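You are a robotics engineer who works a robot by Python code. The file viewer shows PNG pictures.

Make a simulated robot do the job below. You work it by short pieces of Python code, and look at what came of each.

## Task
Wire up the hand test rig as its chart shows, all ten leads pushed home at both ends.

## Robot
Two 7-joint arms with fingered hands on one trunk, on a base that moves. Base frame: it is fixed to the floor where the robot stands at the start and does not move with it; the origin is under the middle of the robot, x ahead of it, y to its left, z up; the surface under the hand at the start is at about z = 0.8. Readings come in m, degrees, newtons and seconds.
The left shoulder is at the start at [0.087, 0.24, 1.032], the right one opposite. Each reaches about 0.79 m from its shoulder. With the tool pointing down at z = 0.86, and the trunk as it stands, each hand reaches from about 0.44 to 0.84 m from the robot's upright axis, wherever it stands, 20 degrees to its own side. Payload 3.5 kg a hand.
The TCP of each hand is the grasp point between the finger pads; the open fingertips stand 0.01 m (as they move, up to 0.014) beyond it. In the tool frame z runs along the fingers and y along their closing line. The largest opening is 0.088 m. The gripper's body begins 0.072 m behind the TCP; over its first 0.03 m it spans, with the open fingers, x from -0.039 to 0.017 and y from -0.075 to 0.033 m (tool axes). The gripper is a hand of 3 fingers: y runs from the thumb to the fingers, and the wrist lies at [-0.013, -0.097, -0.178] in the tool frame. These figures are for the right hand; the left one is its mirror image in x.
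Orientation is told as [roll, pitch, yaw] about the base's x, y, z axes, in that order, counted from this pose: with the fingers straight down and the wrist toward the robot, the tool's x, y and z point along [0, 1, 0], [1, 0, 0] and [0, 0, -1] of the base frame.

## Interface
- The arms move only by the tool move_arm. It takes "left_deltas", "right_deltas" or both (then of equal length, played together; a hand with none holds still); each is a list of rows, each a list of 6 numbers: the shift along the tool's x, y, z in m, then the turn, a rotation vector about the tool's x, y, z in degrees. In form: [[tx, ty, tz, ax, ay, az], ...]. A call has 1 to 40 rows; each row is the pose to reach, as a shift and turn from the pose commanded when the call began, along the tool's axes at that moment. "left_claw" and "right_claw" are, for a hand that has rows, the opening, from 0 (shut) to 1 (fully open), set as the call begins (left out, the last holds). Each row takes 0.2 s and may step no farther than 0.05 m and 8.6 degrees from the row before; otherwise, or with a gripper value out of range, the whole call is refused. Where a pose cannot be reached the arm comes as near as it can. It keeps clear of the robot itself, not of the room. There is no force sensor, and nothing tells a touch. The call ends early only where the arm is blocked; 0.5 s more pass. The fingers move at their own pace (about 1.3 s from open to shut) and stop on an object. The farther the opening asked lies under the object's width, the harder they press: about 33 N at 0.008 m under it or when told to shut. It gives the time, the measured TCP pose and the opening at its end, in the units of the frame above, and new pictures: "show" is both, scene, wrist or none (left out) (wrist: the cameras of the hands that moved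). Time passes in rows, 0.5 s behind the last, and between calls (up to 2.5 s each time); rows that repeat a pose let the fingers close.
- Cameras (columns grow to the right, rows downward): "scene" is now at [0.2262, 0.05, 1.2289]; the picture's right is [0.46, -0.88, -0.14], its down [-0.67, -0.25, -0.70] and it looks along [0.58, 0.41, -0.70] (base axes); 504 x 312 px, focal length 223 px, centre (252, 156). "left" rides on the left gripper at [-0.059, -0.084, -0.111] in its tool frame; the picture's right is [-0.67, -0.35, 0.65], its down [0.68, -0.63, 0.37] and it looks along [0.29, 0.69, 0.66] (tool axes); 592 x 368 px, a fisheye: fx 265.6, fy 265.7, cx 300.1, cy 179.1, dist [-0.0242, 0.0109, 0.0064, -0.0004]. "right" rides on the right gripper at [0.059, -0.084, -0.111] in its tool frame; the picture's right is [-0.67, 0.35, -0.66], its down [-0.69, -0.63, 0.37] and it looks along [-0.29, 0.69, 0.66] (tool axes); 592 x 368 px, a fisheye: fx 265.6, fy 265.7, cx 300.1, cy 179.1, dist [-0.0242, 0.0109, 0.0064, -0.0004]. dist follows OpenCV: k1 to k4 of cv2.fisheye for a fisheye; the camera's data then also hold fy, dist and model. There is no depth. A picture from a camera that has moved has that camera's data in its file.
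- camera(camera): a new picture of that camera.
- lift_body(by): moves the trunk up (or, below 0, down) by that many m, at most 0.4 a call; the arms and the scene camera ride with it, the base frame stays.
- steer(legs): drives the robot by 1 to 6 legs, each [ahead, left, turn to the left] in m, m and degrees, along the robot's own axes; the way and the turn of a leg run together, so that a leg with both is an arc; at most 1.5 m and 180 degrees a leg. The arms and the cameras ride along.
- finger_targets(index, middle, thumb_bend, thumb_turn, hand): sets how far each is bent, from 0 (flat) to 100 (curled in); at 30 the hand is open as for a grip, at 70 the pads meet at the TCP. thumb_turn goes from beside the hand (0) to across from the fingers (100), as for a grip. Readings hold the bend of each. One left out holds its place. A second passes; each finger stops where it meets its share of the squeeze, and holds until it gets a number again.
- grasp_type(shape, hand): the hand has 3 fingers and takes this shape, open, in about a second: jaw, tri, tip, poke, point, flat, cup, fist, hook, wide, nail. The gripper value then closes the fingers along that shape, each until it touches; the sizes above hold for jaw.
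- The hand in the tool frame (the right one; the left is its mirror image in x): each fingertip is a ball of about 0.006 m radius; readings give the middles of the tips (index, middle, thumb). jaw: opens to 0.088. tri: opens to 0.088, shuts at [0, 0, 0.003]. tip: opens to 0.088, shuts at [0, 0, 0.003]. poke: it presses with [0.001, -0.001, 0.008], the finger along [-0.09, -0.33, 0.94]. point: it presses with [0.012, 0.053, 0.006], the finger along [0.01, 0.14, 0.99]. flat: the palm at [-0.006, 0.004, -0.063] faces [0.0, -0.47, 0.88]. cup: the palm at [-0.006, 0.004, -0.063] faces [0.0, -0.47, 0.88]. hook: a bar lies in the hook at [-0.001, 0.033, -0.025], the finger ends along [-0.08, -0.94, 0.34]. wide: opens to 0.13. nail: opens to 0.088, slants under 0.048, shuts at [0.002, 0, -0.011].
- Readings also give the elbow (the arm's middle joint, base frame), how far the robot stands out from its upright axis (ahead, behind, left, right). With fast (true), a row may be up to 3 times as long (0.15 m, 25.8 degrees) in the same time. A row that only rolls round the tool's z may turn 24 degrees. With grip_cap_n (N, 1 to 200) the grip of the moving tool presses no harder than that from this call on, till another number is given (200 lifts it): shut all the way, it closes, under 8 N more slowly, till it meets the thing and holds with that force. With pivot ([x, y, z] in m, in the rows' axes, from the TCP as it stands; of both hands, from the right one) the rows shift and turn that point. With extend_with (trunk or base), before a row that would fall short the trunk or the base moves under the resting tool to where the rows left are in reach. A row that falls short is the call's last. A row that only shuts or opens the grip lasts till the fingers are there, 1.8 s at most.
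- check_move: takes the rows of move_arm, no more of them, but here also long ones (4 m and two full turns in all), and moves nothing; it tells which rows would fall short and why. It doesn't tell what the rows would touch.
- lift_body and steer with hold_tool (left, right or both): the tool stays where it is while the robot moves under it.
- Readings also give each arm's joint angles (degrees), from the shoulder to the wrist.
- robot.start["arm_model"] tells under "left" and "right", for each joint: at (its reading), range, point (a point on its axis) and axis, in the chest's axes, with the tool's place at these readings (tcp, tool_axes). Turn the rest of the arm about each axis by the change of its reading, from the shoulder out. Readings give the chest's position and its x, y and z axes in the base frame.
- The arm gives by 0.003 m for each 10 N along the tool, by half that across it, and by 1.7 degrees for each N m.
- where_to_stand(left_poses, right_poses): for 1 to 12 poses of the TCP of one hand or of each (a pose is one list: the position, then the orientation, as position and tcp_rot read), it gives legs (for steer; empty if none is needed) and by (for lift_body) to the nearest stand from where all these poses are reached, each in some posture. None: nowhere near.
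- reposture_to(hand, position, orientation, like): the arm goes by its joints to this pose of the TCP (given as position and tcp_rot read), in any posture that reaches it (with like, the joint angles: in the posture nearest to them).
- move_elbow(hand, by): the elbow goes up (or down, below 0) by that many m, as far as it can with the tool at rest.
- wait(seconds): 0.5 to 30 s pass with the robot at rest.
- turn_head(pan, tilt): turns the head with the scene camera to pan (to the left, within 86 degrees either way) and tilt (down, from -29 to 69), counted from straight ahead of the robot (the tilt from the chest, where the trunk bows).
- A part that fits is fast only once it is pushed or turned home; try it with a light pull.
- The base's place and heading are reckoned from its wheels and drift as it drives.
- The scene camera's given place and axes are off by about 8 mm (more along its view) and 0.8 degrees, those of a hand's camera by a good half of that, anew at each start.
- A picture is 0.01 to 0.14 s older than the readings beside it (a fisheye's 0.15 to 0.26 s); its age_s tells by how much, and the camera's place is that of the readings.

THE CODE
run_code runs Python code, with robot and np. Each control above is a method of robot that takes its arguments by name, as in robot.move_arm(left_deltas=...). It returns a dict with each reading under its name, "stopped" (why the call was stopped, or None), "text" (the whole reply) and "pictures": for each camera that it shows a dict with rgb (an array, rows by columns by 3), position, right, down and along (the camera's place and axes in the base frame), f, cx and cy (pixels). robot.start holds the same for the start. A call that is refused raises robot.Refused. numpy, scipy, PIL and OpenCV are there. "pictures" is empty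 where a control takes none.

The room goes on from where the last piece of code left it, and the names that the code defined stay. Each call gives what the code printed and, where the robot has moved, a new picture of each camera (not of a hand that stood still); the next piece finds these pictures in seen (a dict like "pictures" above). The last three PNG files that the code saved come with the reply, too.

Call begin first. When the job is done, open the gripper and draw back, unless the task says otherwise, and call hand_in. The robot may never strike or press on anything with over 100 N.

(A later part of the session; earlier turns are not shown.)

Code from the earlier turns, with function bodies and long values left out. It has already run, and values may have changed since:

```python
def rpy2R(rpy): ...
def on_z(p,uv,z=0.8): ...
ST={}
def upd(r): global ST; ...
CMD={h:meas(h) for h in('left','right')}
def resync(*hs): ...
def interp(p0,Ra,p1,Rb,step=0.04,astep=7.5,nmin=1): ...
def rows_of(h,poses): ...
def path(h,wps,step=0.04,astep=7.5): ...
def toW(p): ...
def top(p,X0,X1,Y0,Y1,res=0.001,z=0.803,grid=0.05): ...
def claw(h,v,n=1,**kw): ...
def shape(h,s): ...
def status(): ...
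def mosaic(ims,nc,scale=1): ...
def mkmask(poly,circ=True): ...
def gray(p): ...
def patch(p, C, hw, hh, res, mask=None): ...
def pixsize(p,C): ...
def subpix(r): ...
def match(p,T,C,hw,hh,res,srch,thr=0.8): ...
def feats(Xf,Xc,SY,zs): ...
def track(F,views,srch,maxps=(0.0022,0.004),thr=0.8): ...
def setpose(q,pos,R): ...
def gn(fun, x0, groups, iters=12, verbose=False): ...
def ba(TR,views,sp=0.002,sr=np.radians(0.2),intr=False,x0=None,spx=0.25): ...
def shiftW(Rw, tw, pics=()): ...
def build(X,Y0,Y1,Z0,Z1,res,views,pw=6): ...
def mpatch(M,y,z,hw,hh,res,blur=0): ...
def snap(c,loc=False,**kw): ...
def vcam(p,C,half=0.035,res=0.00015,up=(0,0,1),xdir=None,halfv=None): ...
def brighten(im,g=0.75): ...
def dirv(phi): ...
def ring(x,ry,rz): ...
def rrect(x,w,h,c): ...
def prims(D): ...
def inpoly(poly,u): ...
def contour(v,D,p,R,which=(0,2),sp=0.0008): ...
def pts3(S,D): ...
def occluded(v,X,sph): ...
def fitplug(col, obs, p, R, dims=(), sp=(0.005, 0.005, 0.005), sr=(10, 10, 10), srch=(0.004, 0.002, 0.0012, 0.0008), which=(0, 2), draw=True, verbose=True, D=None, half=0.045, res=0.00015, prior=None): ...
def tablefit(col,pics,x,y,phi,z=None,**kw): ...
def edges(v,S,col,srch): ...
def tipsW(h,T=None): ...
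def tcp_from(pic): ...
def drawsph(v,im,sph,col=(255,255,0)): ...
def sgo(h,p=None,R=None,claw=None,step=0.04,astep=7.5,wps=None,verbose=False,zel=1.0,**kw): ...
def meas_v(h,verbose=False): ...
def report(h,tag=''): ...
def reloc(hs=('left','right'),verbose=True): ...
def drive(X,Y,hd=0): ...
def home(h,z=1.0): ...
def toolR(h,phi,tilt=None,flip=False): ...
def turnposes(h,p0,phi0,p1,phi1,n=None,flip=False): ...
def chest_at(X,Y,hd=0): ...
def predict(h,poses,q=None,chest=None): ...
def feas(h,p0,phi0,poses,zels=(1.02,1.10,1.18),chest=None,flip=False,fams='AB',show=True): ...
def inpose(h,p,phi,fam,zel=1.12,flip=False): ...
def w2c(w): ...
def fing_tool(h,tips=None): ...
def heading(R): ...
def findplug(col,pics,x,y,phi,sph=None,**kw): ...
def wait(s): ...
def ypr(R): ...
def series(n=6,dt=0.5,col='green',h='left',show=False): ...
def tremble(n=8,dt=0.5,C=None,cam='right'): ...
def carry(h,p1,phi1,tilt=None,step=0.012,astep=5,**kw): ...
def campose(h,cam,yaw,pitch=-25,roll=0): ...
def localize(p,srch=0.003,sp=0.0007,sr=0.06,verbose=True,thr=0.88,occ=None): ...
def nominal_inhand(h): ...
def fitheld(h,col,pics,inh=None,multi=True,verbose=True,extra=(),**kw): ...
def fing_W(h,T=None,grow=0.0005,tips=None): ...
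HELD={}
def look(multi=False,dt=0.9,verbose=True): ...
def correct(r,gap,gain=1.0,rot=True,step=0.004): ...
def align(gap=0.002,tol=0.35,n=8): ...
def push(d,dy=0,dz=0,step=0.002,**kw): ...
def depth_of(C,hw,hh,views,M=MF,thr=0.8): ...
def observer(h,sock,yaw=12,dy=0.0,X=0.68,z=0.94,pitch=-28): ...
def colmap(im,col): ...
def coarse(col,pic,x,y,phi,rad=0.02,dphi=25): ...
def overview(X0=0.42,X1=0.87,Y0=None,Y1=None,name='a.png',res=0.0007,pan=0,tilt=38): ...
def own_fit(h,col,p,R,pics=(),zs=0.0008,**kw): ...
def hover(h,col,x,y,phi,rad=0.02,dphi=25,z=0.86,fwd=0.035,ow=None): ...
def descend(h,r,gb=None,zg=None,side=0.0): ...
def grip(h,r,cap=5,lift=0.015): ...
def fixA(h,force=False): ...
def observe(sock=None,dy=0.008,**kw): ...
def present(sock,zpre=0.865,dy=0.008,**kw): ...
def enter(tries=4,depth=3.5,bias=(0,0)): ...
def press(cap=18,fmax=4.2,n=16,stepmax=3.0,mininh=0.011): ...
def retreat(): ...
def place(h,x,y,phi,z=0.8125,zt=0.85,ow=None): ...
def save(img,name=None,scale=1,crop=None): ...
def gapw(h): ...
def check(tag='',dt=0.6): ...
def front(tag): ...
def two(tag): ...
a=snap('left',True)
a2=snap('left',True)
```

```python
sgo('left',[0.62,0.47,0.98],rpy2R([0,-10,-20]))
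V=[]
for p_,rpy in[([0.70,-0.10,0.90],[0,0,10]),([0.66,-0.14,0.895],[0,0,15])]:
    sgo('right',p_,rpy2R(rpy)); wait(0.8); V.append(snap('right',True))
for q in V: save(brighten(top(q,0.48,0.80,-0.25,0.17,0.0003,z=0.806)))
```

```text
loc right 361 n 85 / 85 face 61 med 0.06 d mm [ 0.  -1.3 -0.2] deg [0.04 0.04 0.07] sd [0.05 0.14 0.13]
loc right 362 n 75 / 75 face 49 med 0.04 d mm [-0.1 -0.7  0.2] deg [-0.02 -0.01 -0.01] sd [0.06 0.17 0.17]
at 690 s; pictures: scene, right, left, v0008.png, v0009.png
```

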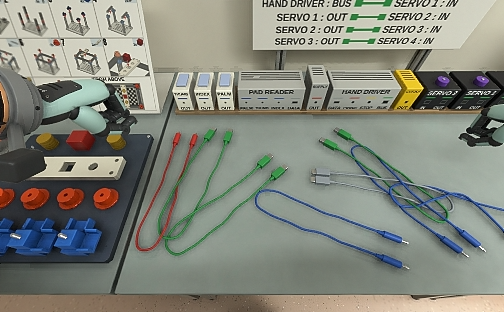

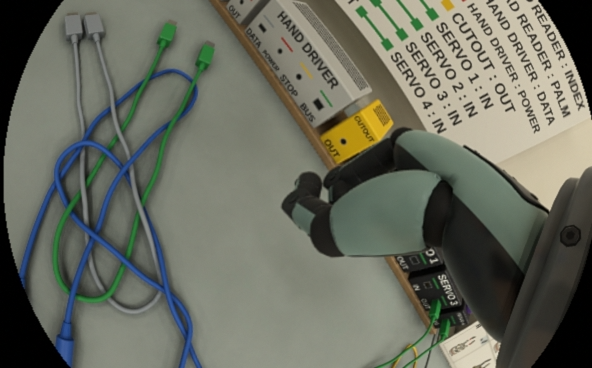

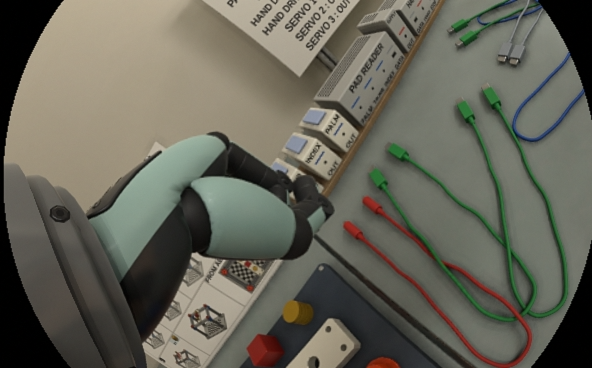

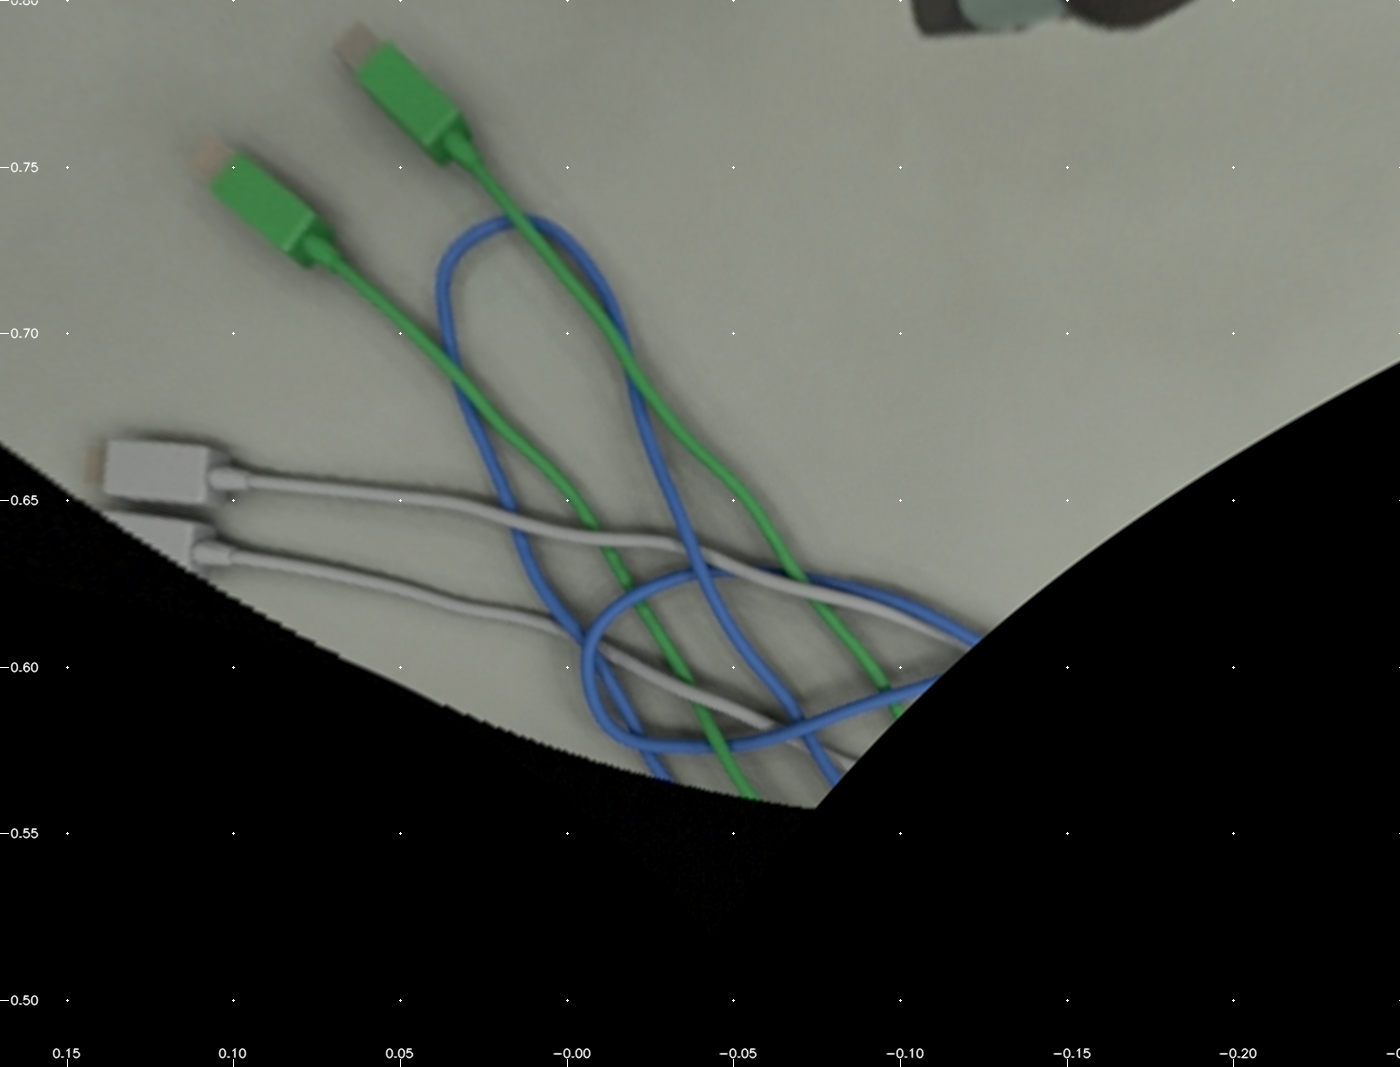

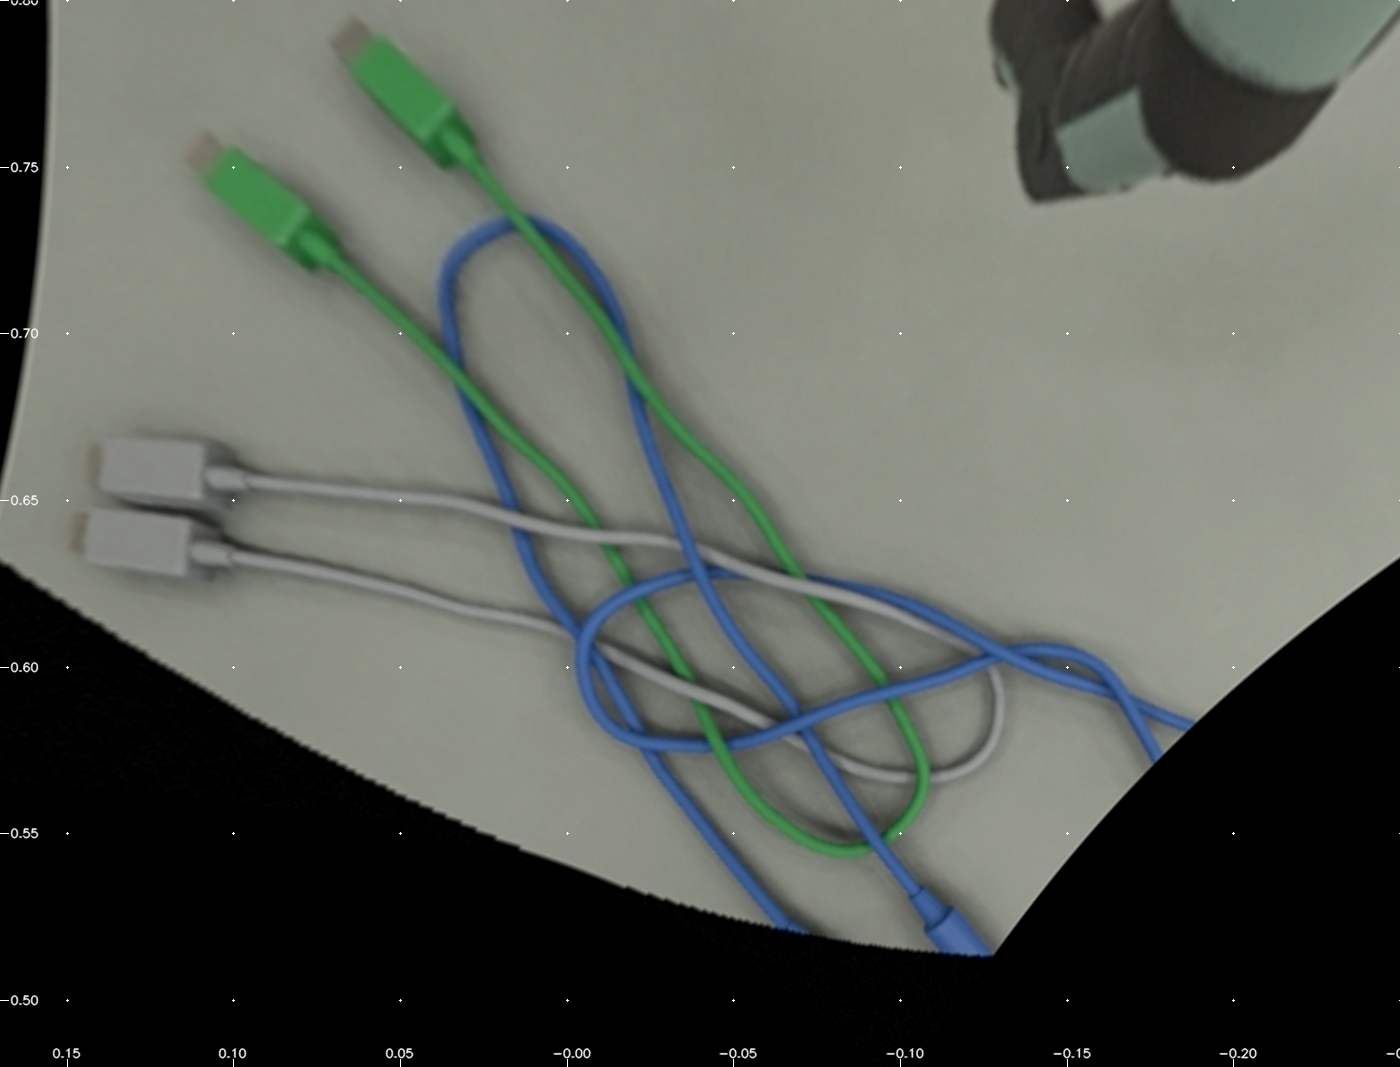

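```python
HS={}
def use(h):
    if HELD: HS[HELD['h']]=dict(HELD)
    HELD.clear(); HELD.update(HS.get(h,{}))
def ready(h):
    if ST[h+'_shape']!='tri': shape(h,'tri')
def pick(h,col,x,y,phi,cap=5,zg=None,rad=0.02,dphi=25,show=True,lift=0.015,**kw):
    if HELD and HELD['h']!=h: HS[HELD['h']]=dict(HELD)
    r=hover(h,col,x,y,phi,rad,dphi,**kw)
    if r['ninl'][0]<50: save(mosaic(r['ims'],1)); raise RuntimeError('poor fit')
    r2=descend(h,r,zg=zg); f=grip(h,r2,cap,lift); HS[h]=dict(HELD)
    if show: save(mosaic(r['ims']+r2['ims']+f['ims'],2))
    return f
HELD.clear()
sgo('right',[0.64,0.10,0.93],rpy2R([0,0,35])); ready('right')
f=pick('right','green',0.653,0.225,-52)
carry('right',[0.64,0.12,0.88],-45); check('right'); status()
```

```text
fit green p [0.6661 0.2073 0.8071] ypr [-47.2   1.1   4.3] sd mm [0.25 0.11 0.46] deg [0.98 1.47 0.59] inl [123] of [126] {}
coarse score 0.58
fit green p [0.6674 0.2078 0.8061] ypr [-48.7  -0.9   2.7] sd mm [0.33 0.16 0.34] deg [2.07 1.24 0.82] inl [86] of [94] {}
xy error mm [-1.5 -0.1  0. ]
w 0.0075 [[0.0073, 0.0108, 0.004], [-0.0065, 0.0101, 0.0046], [-0.0004, -0.0133, 0.0028]] inh [-16.1  -0.6   7. ] ypr [-50.6   0.4   0.3] inl [59] [59]
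right gap 24.4 w 0.0073 [65.0, 66.0, 66.0, 100.0] inh [-16.5  -1.3   6.8] rel [-4.3 -1.6 -5.8] inl [53] OK
left [0.6192 0.4677 0.9795] [ -0.1  -9.9 -20.1] cmderr [-0.8 -2.3 -0.5] w 0.0 fist q [76.3, 90.9, -31.7, 142.6, 99.5, -84.3, 82.8] elb [0.402 0.789 1.086]
right [0.6414 0.1204 0.8788] [-4.1  0.1 45.2] cmderr [ 1.4  0.4 -1.2] w 0.0073 tri q [134.7, 83.3, -120.9, 133.8, 81.7, -39.3, 51.9] elb [ 0.444 -0.176  1.182]
base [0.1671 0.277  0.4614] chest [0.226  0.2782 1.036 ] t 707.5
at 707 s; pictures: scene, right, v0010.png
```

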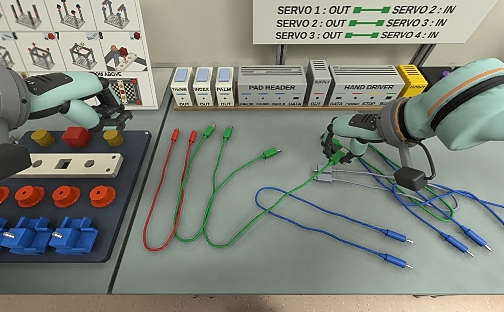

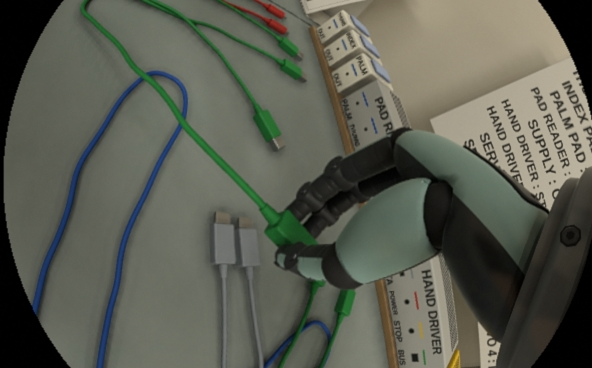

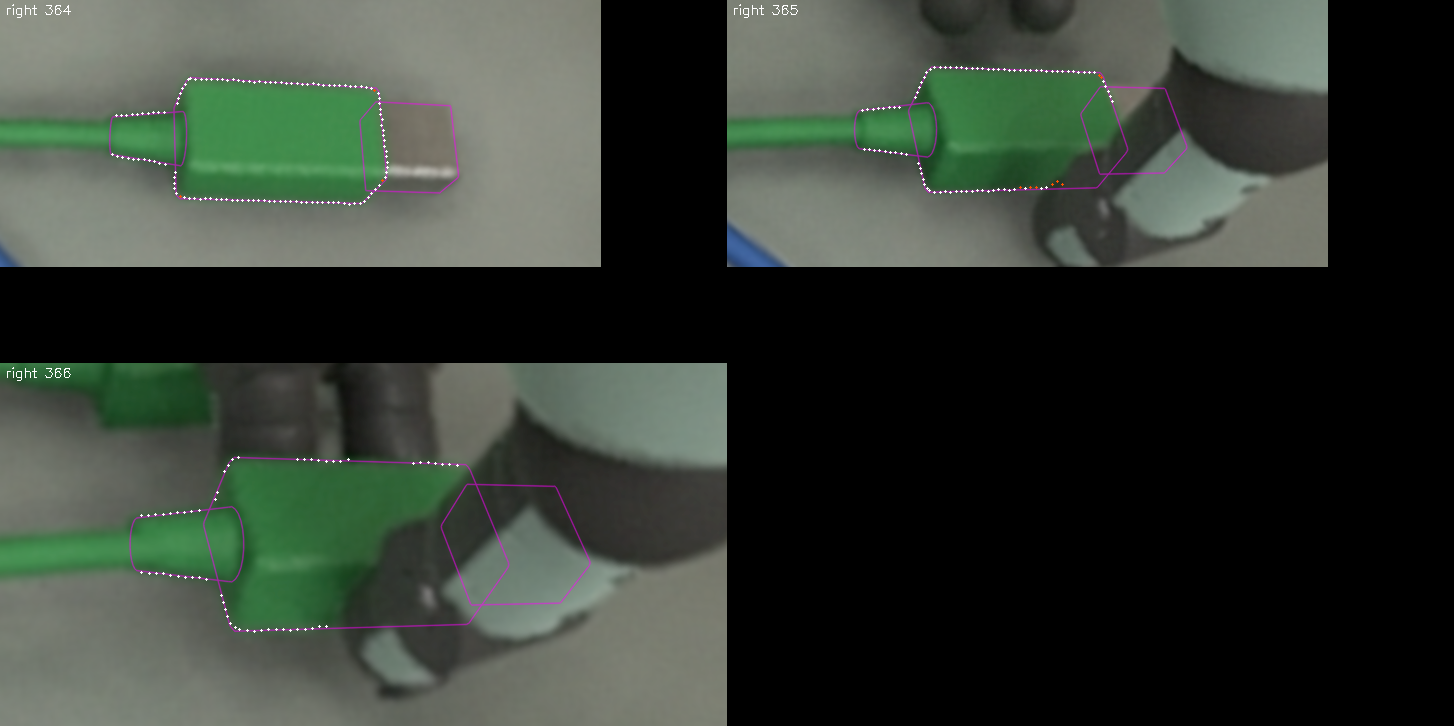

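```python
def go2(tl,tr,step=0.015,astep=5):
    pl=path('left',[tl],step,astep); pr=path('right',[tr],step,astep); n=max(len(pl),len(pr))
    P={h:interp(*CMD[h],np.array(t[0],float),CMD[h][1] if t[1] is None else t[1],1,360,n) for h,t in(('left',tl),('right',tr))}
    for i in range(0,n,12):
        a={h+'_deltas':rows_of(h,P[h][i:i+12]) for h in P}
        t=robot.check_move(**a)['text']
        if not t.startswith('every row'): print(t[:300]); raise RuntimeError('unreachable')
        r=upd(robot.move_arm(**a))
        if r['stopped']: print(r['text'][:400]); resync(); raise RuntimeError('stopped')
        for h in P:
            CMD[h]=P[h][i:i+12][-1]
            if toW(ST[h+'_elbow'])[2]<1.0: upd(robot.move_elbow(hand=h,by=0.07))
s=snap('scene'); C=on_z(s,(271,152),0.807)[0]; C2=on_z(s,(250,161),0.805)[0]; ph=np.degrees(np.arctan2(*(C-C2)[1::-1])); print(C,ph)
ready('left'); inpose('left',[0.62,0.38,0.98],-45,'B',1.12)
f=pick('left','green',C[0],C[1],ph,rad=0.03,dphi=30)
go2(([0.66,0.27,0.92],toolR('left',-35)),([0.64,0.10,0.92],toolR('right',-25)))
use('right'); check('right'); use('left'); check('left')
```

```text
[0.6978 0.2396 0.807 ] -63.37601516589956
left [0.6193 0.3798 0.9813] [   4.     0.1 -135.1] [109.0, 64.1, -70.1, 100.0, -71.7, 100.1, 73.8] [0.5231 0.6803 1.1202]
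fit green p [0.7073 0.2226 0.8072] ypr [-63.2   2.7  -2.4] sd mm [0.24 0.27 0.6 ] deg [1.79 1.73 0.8 ] inl [115] of [126] {}
coarse score 0.62
fit green p [0.7076 0.2225 0.8072] ypr [-63.2   1.5  -3.3] sd mm [0.26 0.43 0.46] deg [2.24 1.55 0.95] inl [85] of [91] {}
xy error mm [ 0.1 -0.3  0. ]
w 0.0089 [[-0.0069, 0.0098, 0.004], [0.0068, 0.0112, 0.0045], [0.0006, -0.0127, 0.0032]] inh [17.5  0.8  7.2] ypr [-62.4  -0.2  -3.3] inl [50] [50]
right gap 24.2 w 0.0103 [67.0, 66.0, 64.0, 100.0] inh [-16.2  -1.9   5.5] rel [-4.7 -2.2 -7.6] inl [58] OK
left gap 23.8 w 0.0107 [65.0, 66.0, 64.0, 100.0] inh [16.9  0.9  7.7] rel [ 0.2  0.8 -1.6] inl [49] OK
at 728 s; pictures: scene, right, left, v0011.png
```

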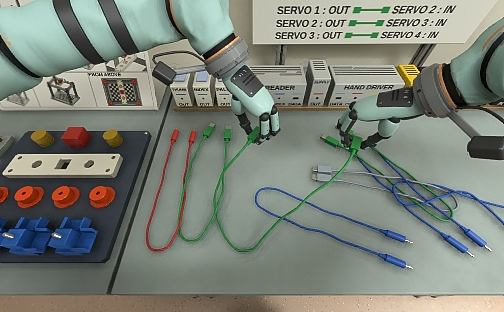

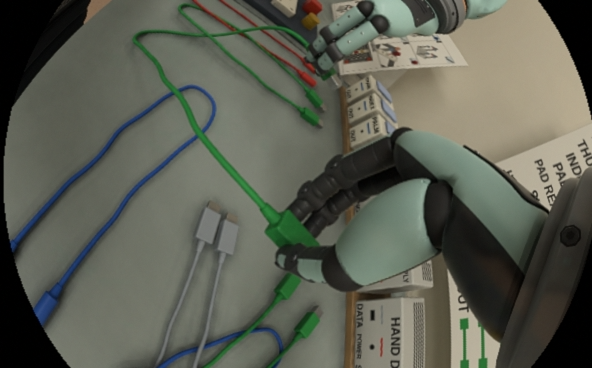

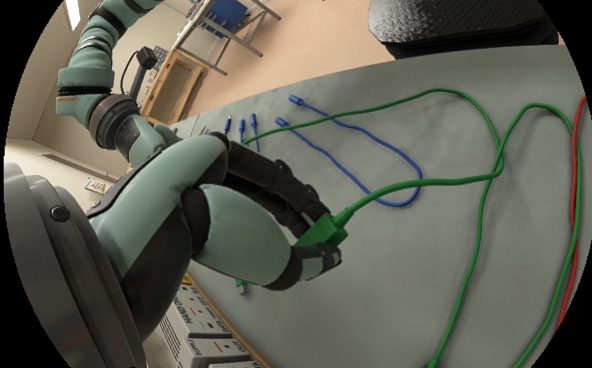

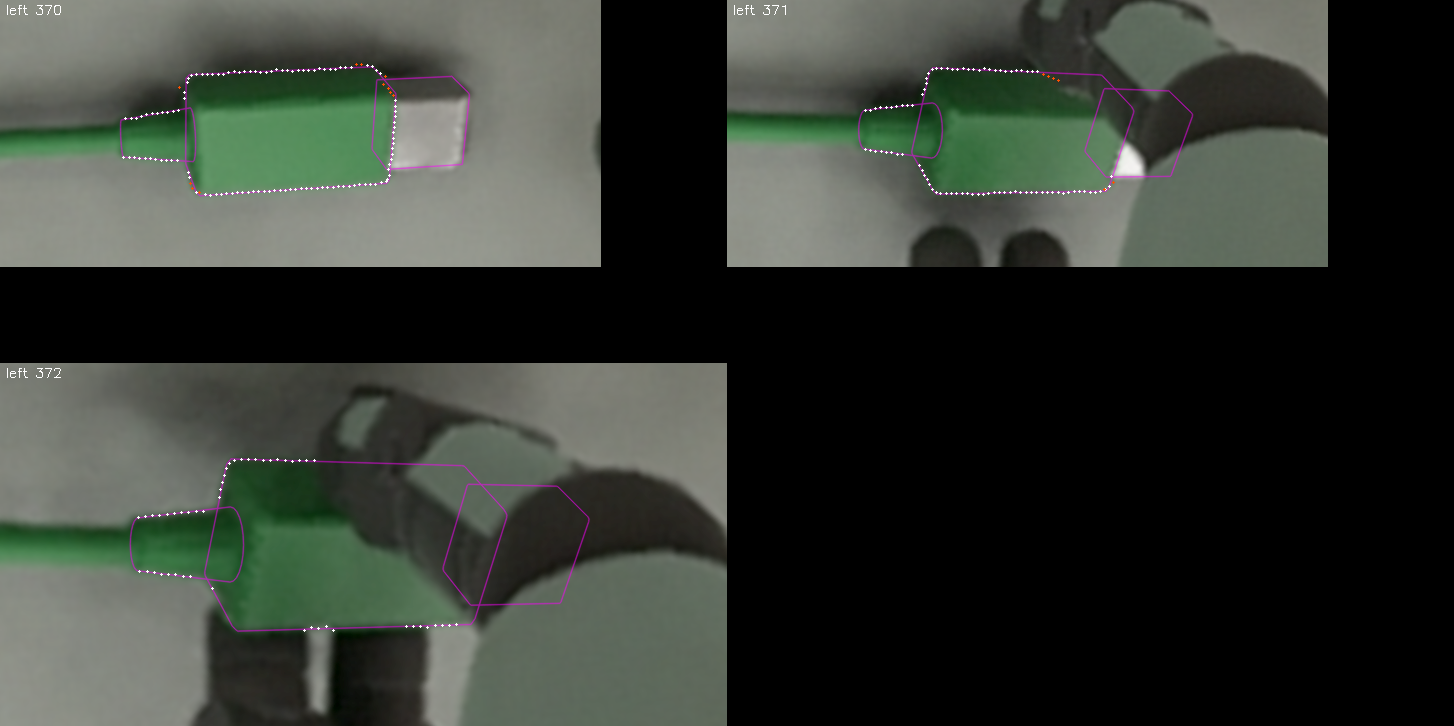

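```python
go2(([0.64,0.26,1.0],toolR('left',-25)),([0.63,0.04,1.0],toolR('right',-20)))
use('right'); check('right'); use('left'); check('left'); status()
```

```text
right gap 24.2 w 0.0099 [66.0, 66.0, 64.0, 100.0] inh [-16.4  -2.2   5.1] rel [-6.6 -4.6 -7.9] inl [55] OK
left gap 23.8 w 0.0113 [65.0, 66.0, 63.0, 100.0] inh [17.4  1.5  7.4] rel [-0.4 -0.4 -2. ] inl [45] OK
left [0.6409 0.2605 0.9998] [   3.8    0.  -115.1] cmderr [ 0.9  0.5 -0.2] w 0.0113 tri q [113.6, 48.4, -67.7, 93.0, -76.3, 84.2, 108.5] elb [0.561 0.607 1.125]
right [0.6336 0.0397 0.9985] [-3.9 -0.3 69.8] cmderr [ 3.6 -0.3 -1.5] w 0.0099 tri q [139.4, 101.2, -107.7, 118.9, 147.3, -66.8, -15.2] elb [ 0.364 -0.223  1.163]
base [0.1671 0.277  0.5614] chest [0.2272 0.2767 1.0372] t 731.7
at 732 s; pictures: scene, right, left
```

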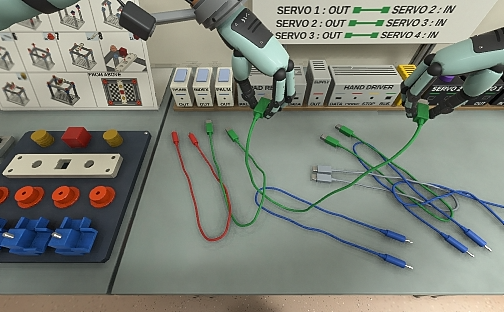

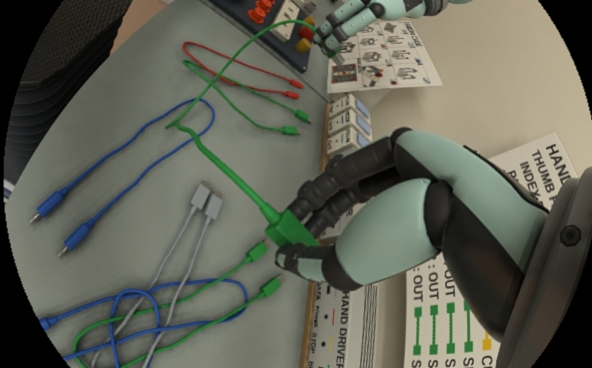

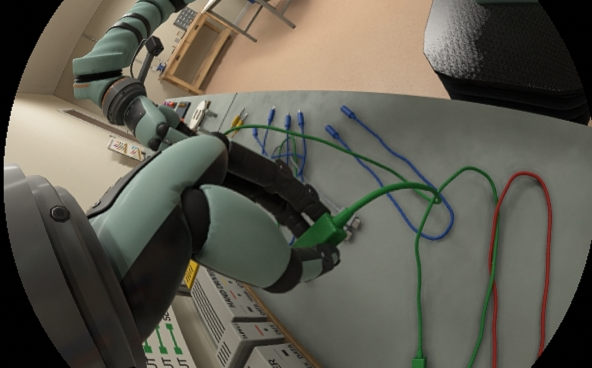

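```python
go2(([0.64,0.28,1.04],toolR('left',-20)),([0.63,0.04,1.04],toolR('right',-20)))
drive(0.165,0.08,0)
use('right'); check('right'); use('left'); check('left')
s=overview(Y0=-0.4,Y1=0.55,res=0.0008)
```

```text
right gap 24.2 w 0.0099 [66.0, 66.0, 64.0, 100.0] inh [-16.5  -2.3   4.4] rel [-6.1 -7.6 -8.6] inl [54] OK
left gap 23.1 w 0.0084 [65.0, 66.0, 66.0, 100.0] inh [17.7  1.5  8.7] rel [-0.4  0.6 -1.1] inl [44] OK
at 739 s; pictures: scene, right, left, v0012.png
```

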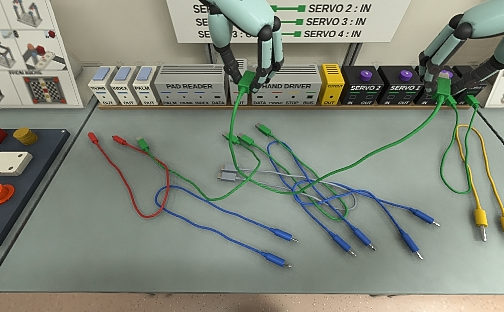

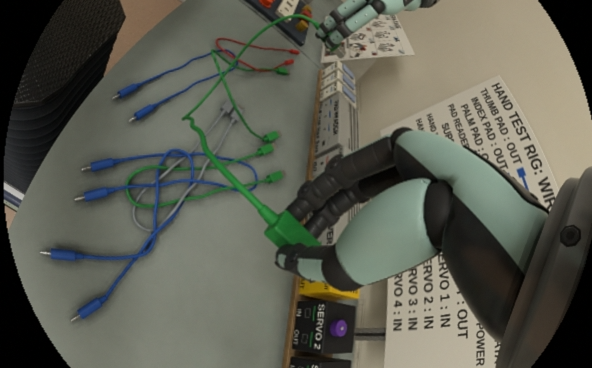

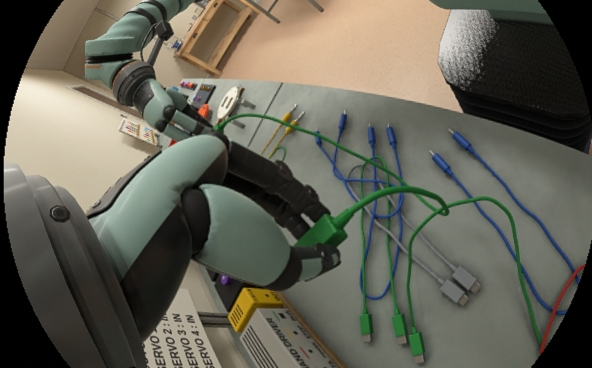

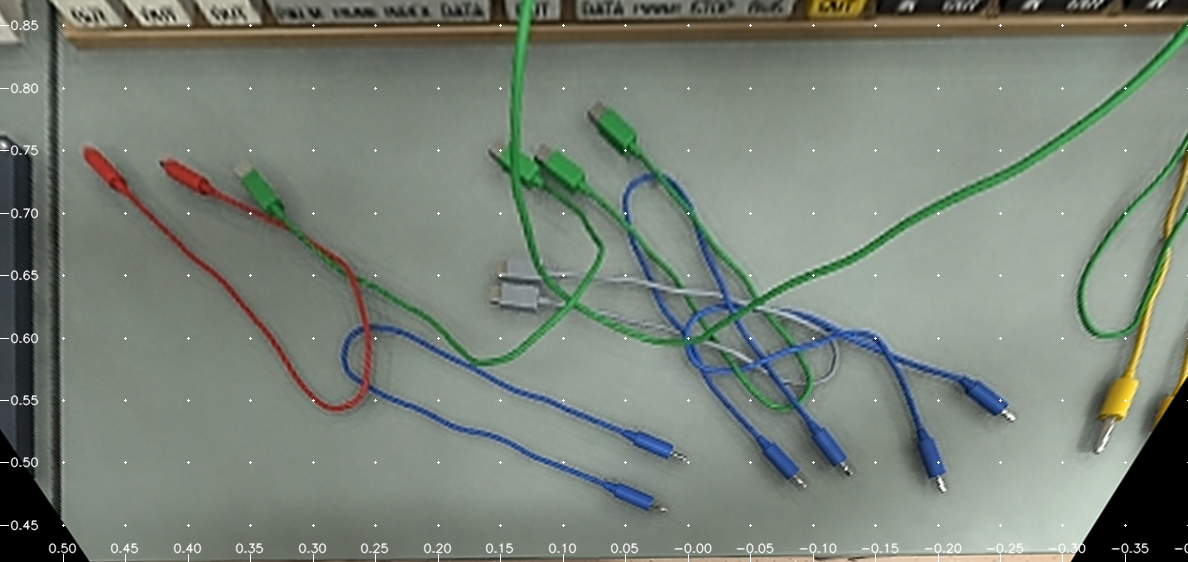

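```python
go2(([0.66,0.20,0.95],toolR('left',0)),([0.63,-0.10,0.95],toolR('right',-40)))
go2(([0.69,0.215,0.86],toolR('left',10)),([0.63,-0.08,0.90],toolR('right',-50)))
use('right'); check('right'); use('left'); check('left')
s=overview(Y0=-0.3,Y1=0.5,res=0.0007)
```

```text
right gap 23.5 w 0.0083 [65.0, 66.0, 66.0, 100.0] inh [-16.6  -2.5   3.9] rel [ -6.4 -10.   -9.9] inl [52] OK
left gap 23.1 w 0.0084 [65.0, 66.0, 66.0, 100.0] inh [17.6  1.7  9. ] rel [-1.2  1.9 -1. ] inl [43] OK
at 745 s; pictures: scene, right, left, v0013.png
```

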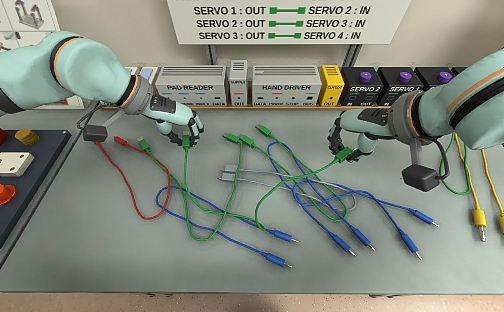

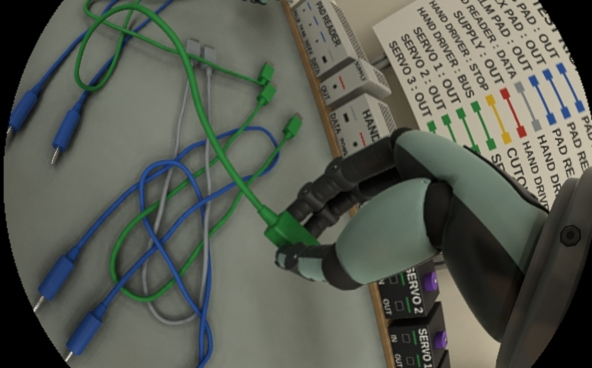

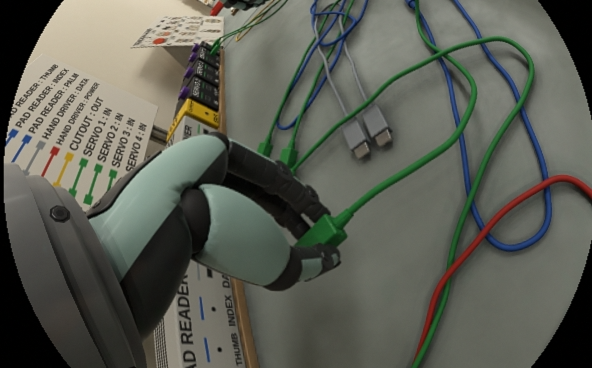

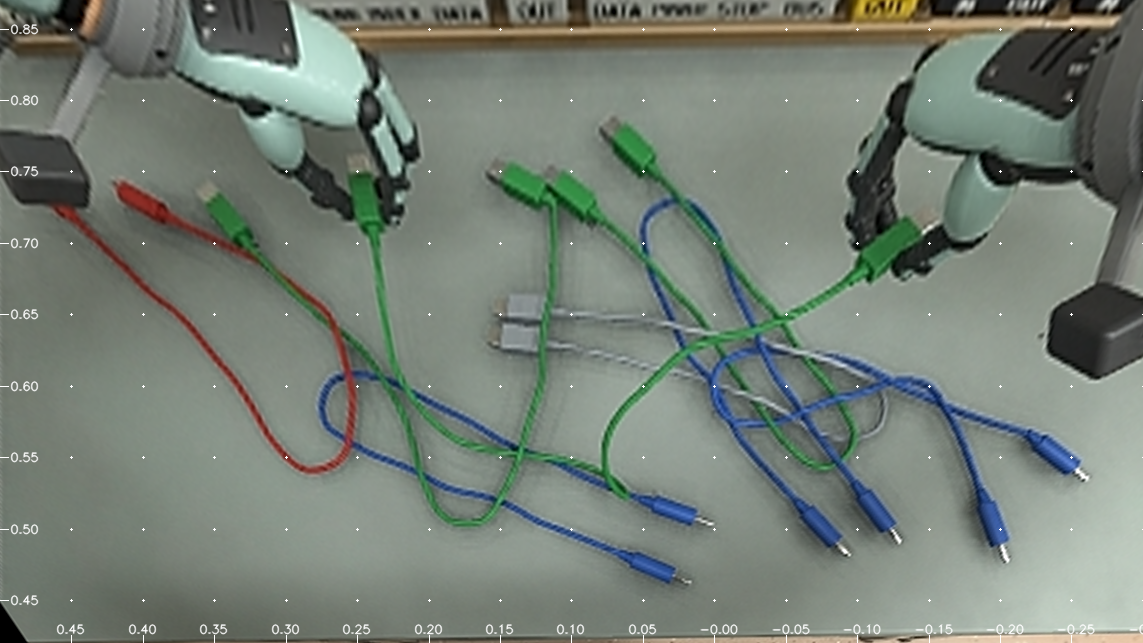

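```python
use('left'); place('left',0.685,0.215,5,z=0.8155,zt=0.86); HS.pop('left',None)
use('right'); place('right',0.715,-0.12,-45,z=0.8125,zt=0.87); HS.pop('right',None)
sgo('left',[0.77,0.19,0.865],toolR('left',50)); wait(0.8); a=snap('left')
sgo('right',[0.70,-0.02,0.90],rpy2R([0,-5,40])); wait(0.8); b=snap('right',True)
save(mosaic([brighten(top(q,0.68,0.82,0.03,0.22,0.00025,z=0.807)) for q in(a,b)],2)); status()
```

```text
loc right 384 n 67 / 68 face 33 med 0.09 d mm [-0.5 -2.4 -0.5] deg [-0.02 -0.03 -0.16] sd [0.05 0.15 0.12]
left [0.77   0.1905 0.866 ] [  4.    0.1 -40. ] cmderr [0.  0.5 1. ] w 0.0286 tri q [77.5, 51.4, -44.4, 101.2, -141.7, 86.2, 173.2] elb [0.526 0.475 0.97 ]
right [ 0.7019 -0.0221  0.9005] [-0.1 -5.  40.1] cmderr [ 1.9 -2.1  0.5] w 0.0295 tri q [134.8, 71.0, -118.2, 121.5, 80.5, -33.4, 61.6] elb [ 0.485 -0.327  1.197]
base [0.1628 0.0757 0.7614] chest [0.2254 0.0791 1.0366] t 767.7
at 768 s; pictures: scene, right, left, v0014.png
```

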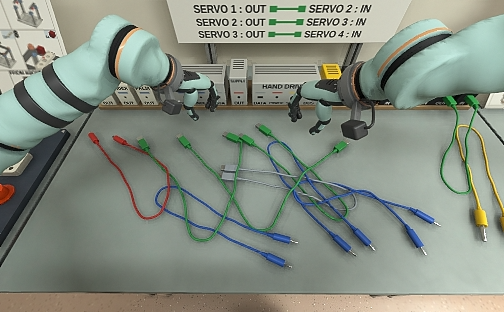

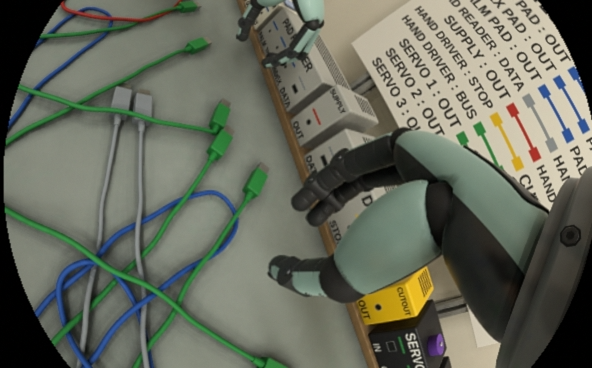

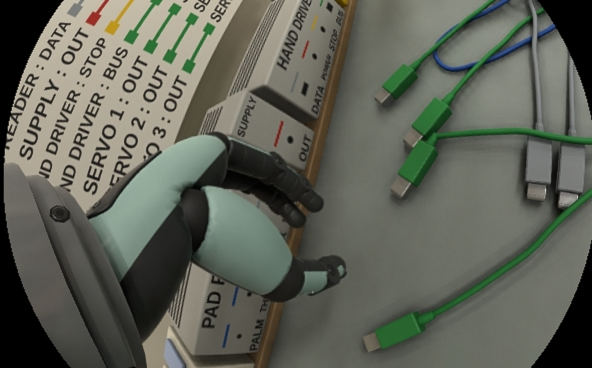

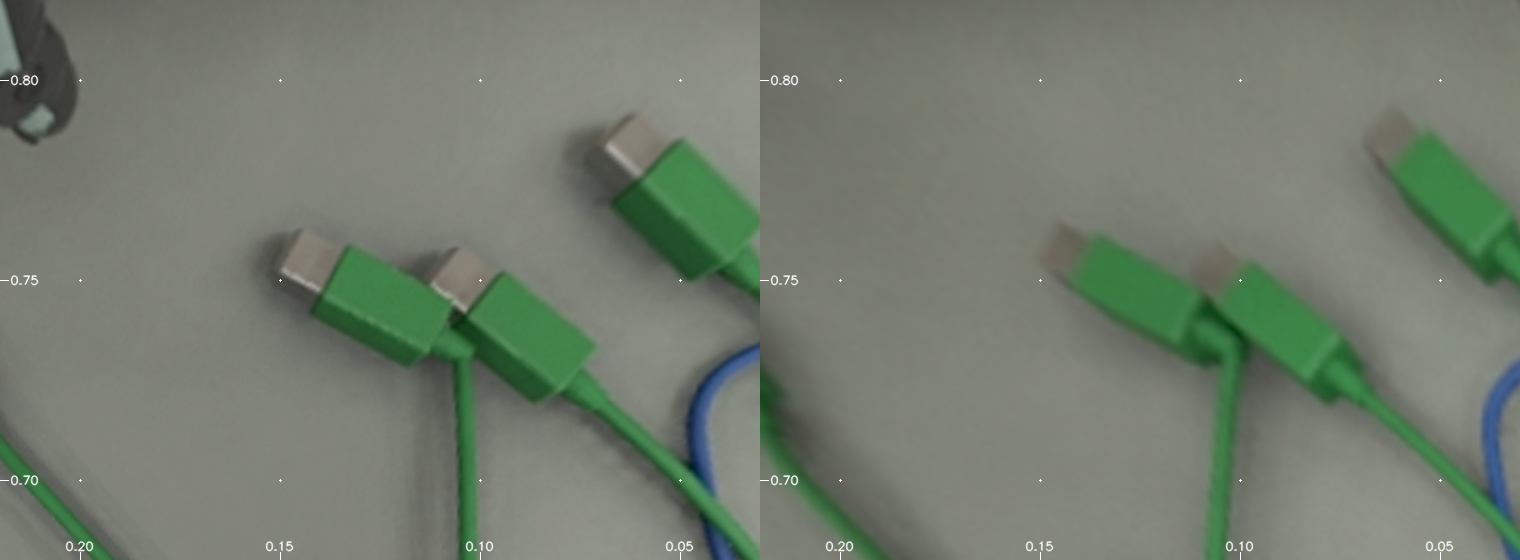

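```python
sgo('left',[0.70,0.27,0.97],toolR('left',20)); fixA('left',True)
sgo('right',[0.64,-0.10,0.98],rpy2R([0,-5,40]))
drive(0.165,0.27,0)
inpose('right',[0.66,0.10,0.98],62,'B',1.1)
r=hover('right','green',0.7415,0.126,62,rad=0.012,dphi=10,fwd=0.025); save(mosaic(r['ims'],1)); status()
```

```text
left [0.6445 0.2981 1.    ] [  0.2 -15.  -24.9] [66.8, 98.3, -25.8, 136.4, 97.2, -65.9, 62.6] [0.3587 0.5975 1.1022]
right [0.6607 0.1001 0.9812] [ -3.9   0.  152.2] [106.3, 64.0, -67.6, 85.8, -89.4, 131.1, 34.8] [ 0.5294 -0.1321  1.1043]
fit green p [0.7493 0.1378 0.8072] ypr [62.   1.5  4.3] sd mm [0.22 0.33 0.6 ] deg [1.6  1.62 0.75] inl [87] of [101] {}
coarse score 0.37
left [0.6466 0.4833 0.999 ] [  0.1 -15.  -25.3] cmderr [ 0.2  0.9 -1.1] w 0.0286 tri q [68.1, 99.1, -25.1, 136.4, 99.3, -66.5, 62.5] elb [0.364 0.788 1.1  ]
right [0.7523 0.1484 0.8586] [ -3.9  -0.1 152.2] cmderr [-1.   0.4 -1.4] w 0.0296 tri q [102.7, 41.4, -77.6, 53.7, -95.6, 126.5, 19.2] elb [ 0.582 -0.033  1.048]
base [0.1662 0.2684 0.6614] chest [0.2274 0.2692 1.0326] t 783.3
at 783 s; pictures: scene, right, left, v0015.png
```

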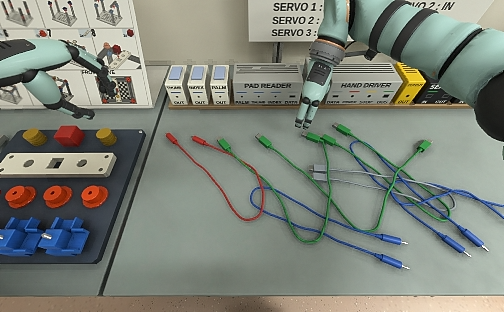

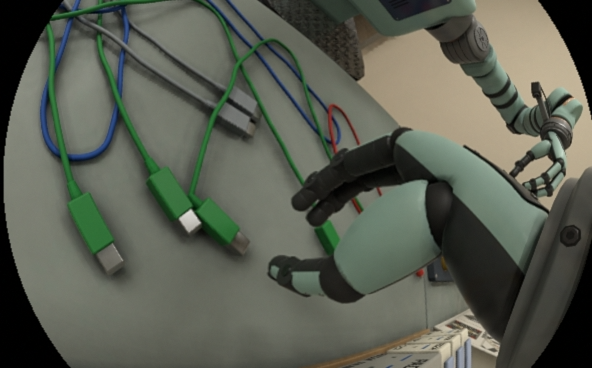

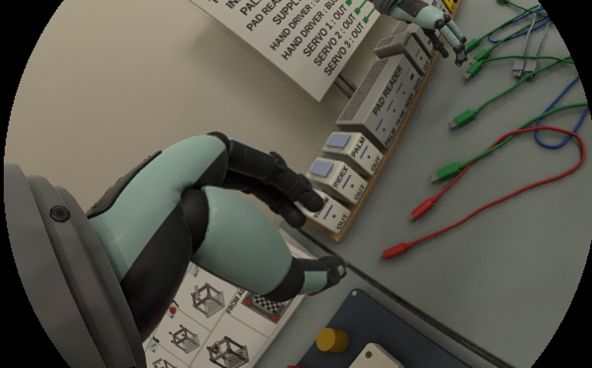

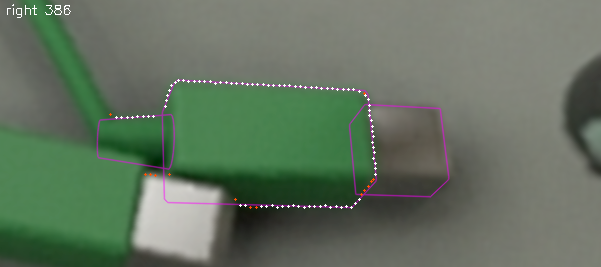

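```python
r2=descend('right',r,gb=0.0125); f=grip('right',r2,cap=4)
carry('right',[0.72,0.15,0.89],62); check('up')
carry('right',[0.60,0.28,0.91],75); check('mid')
carry('right',[0.485,0.37,0.86],85); check('end')
place('right',0.485,0.37,85,z=0.8125,zt=0.86)
sgo('right',[0.58,0.10,0.98],toolR('right',30))
s=overview(Y0=-0.2,Y1=0.55,res=0.0007)
```

```text
fit green p [0.7488 0.1375 0.8074] ypr [60.9 -0.5 -1. ] sd mm [0.18 0.42 0.37] deg [1.65 1.16 0.98] inl [82] of [92] {}
xy error mm [-1.8  0.1  0. ]
w 0.0081 [[0.0077, 0.0102, 0.0042], [-0.0069, 0.0088, 0.0039], [0.001, -0.014, 0.0032]] inh [-11.9  -2.    5.8] ypr [58.8 -1.9  3.6] inl [76] [77]
up gap 22.7 w 0.0081 [66.0, 66.0, 64.0, 100.0] inh [-12.5  -1.6   5.9] rel [-2.3 -1.7  2.9] inl [69] OK
mid gap 22.7 w 0.0081 [66.0, 66.0, 64.0, 100.0] inh [-12.5  -1.6   5.9] rel [-1.9 -1.3  2.9] inl [71] OK
end gap 22.7 w 0.0081 [66.0, 66.0, 64.0, 100.0] inh [-12.5  -1.5   6. ] rel [-2.  -1.9  2.4] inl [71] OK
at 813 s; pictures: scene, right, v0016.png
```

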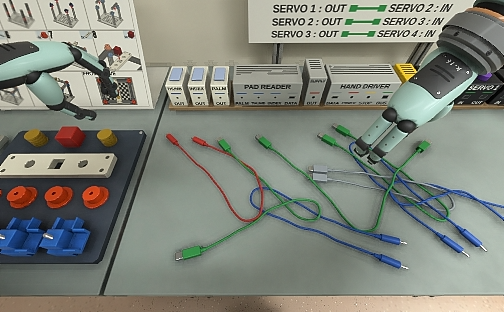

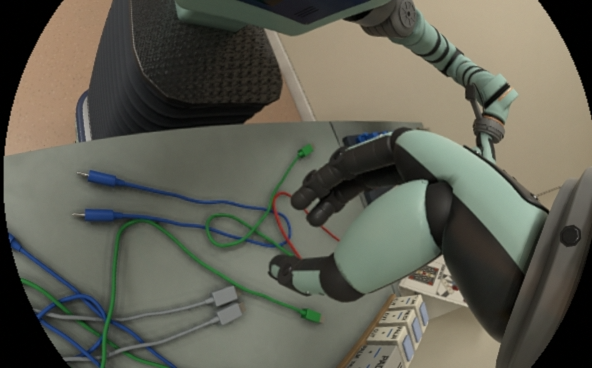

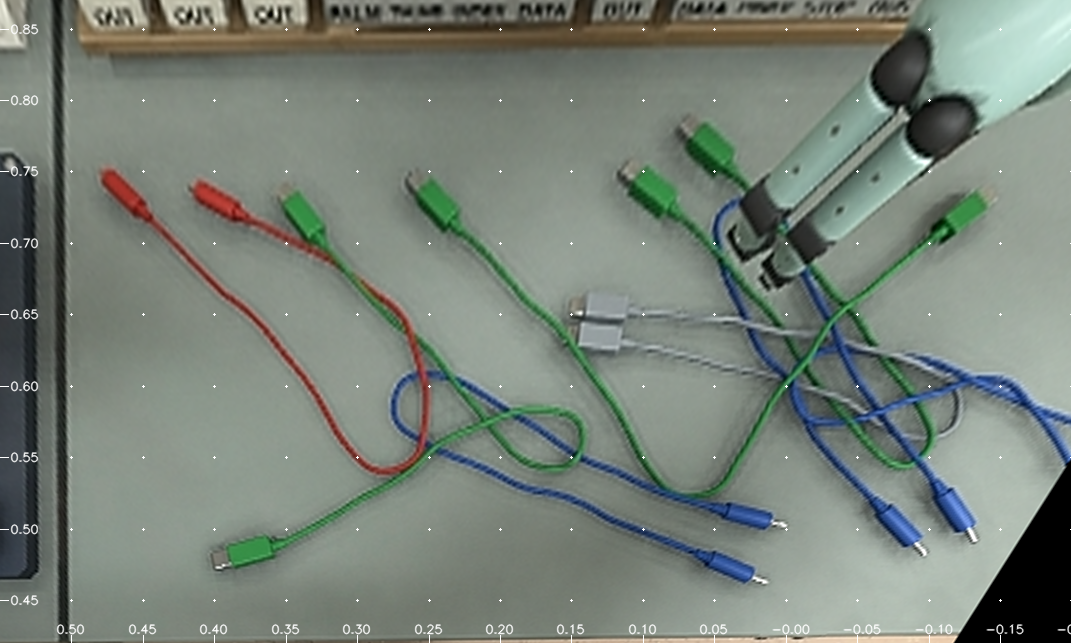

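```python
fixA('right',True)
drive(0.165,0.05,0)
sgo('right',[0.72,-0.14,0.92],rpy2R([0,-15,25])); reloc(('right',))
f=pick('right','green',0.722,-0.128,-50,cap=4,show=False)
carry('right',[0.70,-0.13,0.86],-40); check('right')
f2=pick('left','green',0.733,0.24,40,cap=4,show=False)
go2(([0.68,0.18,0.93],toolR('left',20)),([0.68,-0.10,0.93],toolR('right',-25)))
go2(([0.64,0.15,1.08],toolR('left',10)),([0.64,-0.12,1.08],toolR('right',-15)))
use('right'); check('right'); use('left'); check('left')
```

```text
right [0.6458 0.0482 1.    ] [  0.  -15.2  25. ] [60.8, 102.6, -19.2, 136.3, 99.6, -63.2, 60.8] [ 0.3536 -0.2532  1.1052]
loc right 393 n 68 / 68 face 28 med 0.05 d mm [ 2.2 -2.4 -0.4] deg [-0.03 -0.05 -0.03] sd [0.05 0.13 0.12]
reloc: base [0.1668 0.0546 0.3614] -> [0.1691 0.0525 0.3305]
fit green p [ 0.7255 -0.1384  0.807 ] ypr [-52.7   2.2   6.3] sd mm [0.26 0.13 0.54] deg [0.97 1.15 0.46] inl [126] of [128] {}
coarse score 0.6
fit green p [ 0.7274 -0.1384  0.8062] ypr [-53.6   0.8   4.4] sd mm [0.34 0.16 0.31] deg [1.86 1.16 0.75] inl [90] of [93] {}
xy error mm [1.3 0.1 0. ]
w 0.0071 [[0.007, 0.0078, 0.0044], [-0.0068, 0.0097, 0.003], [-0.0001, -0.0148, 0.0036]] inh [-16.5  -0.6   6.2] ypr [-49.2  -2.7  -0.2] inl [57] [59]
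right gap 23.7 w 0.0073 [66.0, 66.0, 65.0, 100.0] inh [-17.1  -0.2   5.9] rel [ 4.4 -3.9  0.6] inl [54] OK
fit green p [0.7406 0.2451 0.8072] ypr [40.4  2.6 -5.6] sd mm [0.25 0.19 0.6 ] deg [1.   1.29 0.5 ] inl [122] of [128] {}
coarse score 0.64
fit green p [0.7416 0.245  0.8069] ypr [41.4  0.1 -4.6] sd mm [0.39 0.17 0.38] deg [1.98 1.46 0.84] inl [86] of [95] {}
xy error mm [-0.2 -1.   0. ]
w 0.0112 [[-0.0068, 0.013, 0.0027], [0.0063, 0.0106, 0.0035], [-0.0001, -0.0123, 0.0019]] inh [16.2  0.8  7.3] ypr [45.6  0.4 -2.4] inl [56] [63]
right gap 23.7 w 0.0073 [66.0, 66.0, 65.0, 100.0] inh [-17.2  -0.1   5.5] rel [ 4.1 -6.6 -1.4] inl [50] OK
left gap 25.0 w 0.0105 [64.0, 66.0, 65.0, 100.0] inh [16.4  0.6  8.1] rel [ 5.7 -0.5 -1.6] inl [49] OK
at 858 s; pictures: scene, right, left
```

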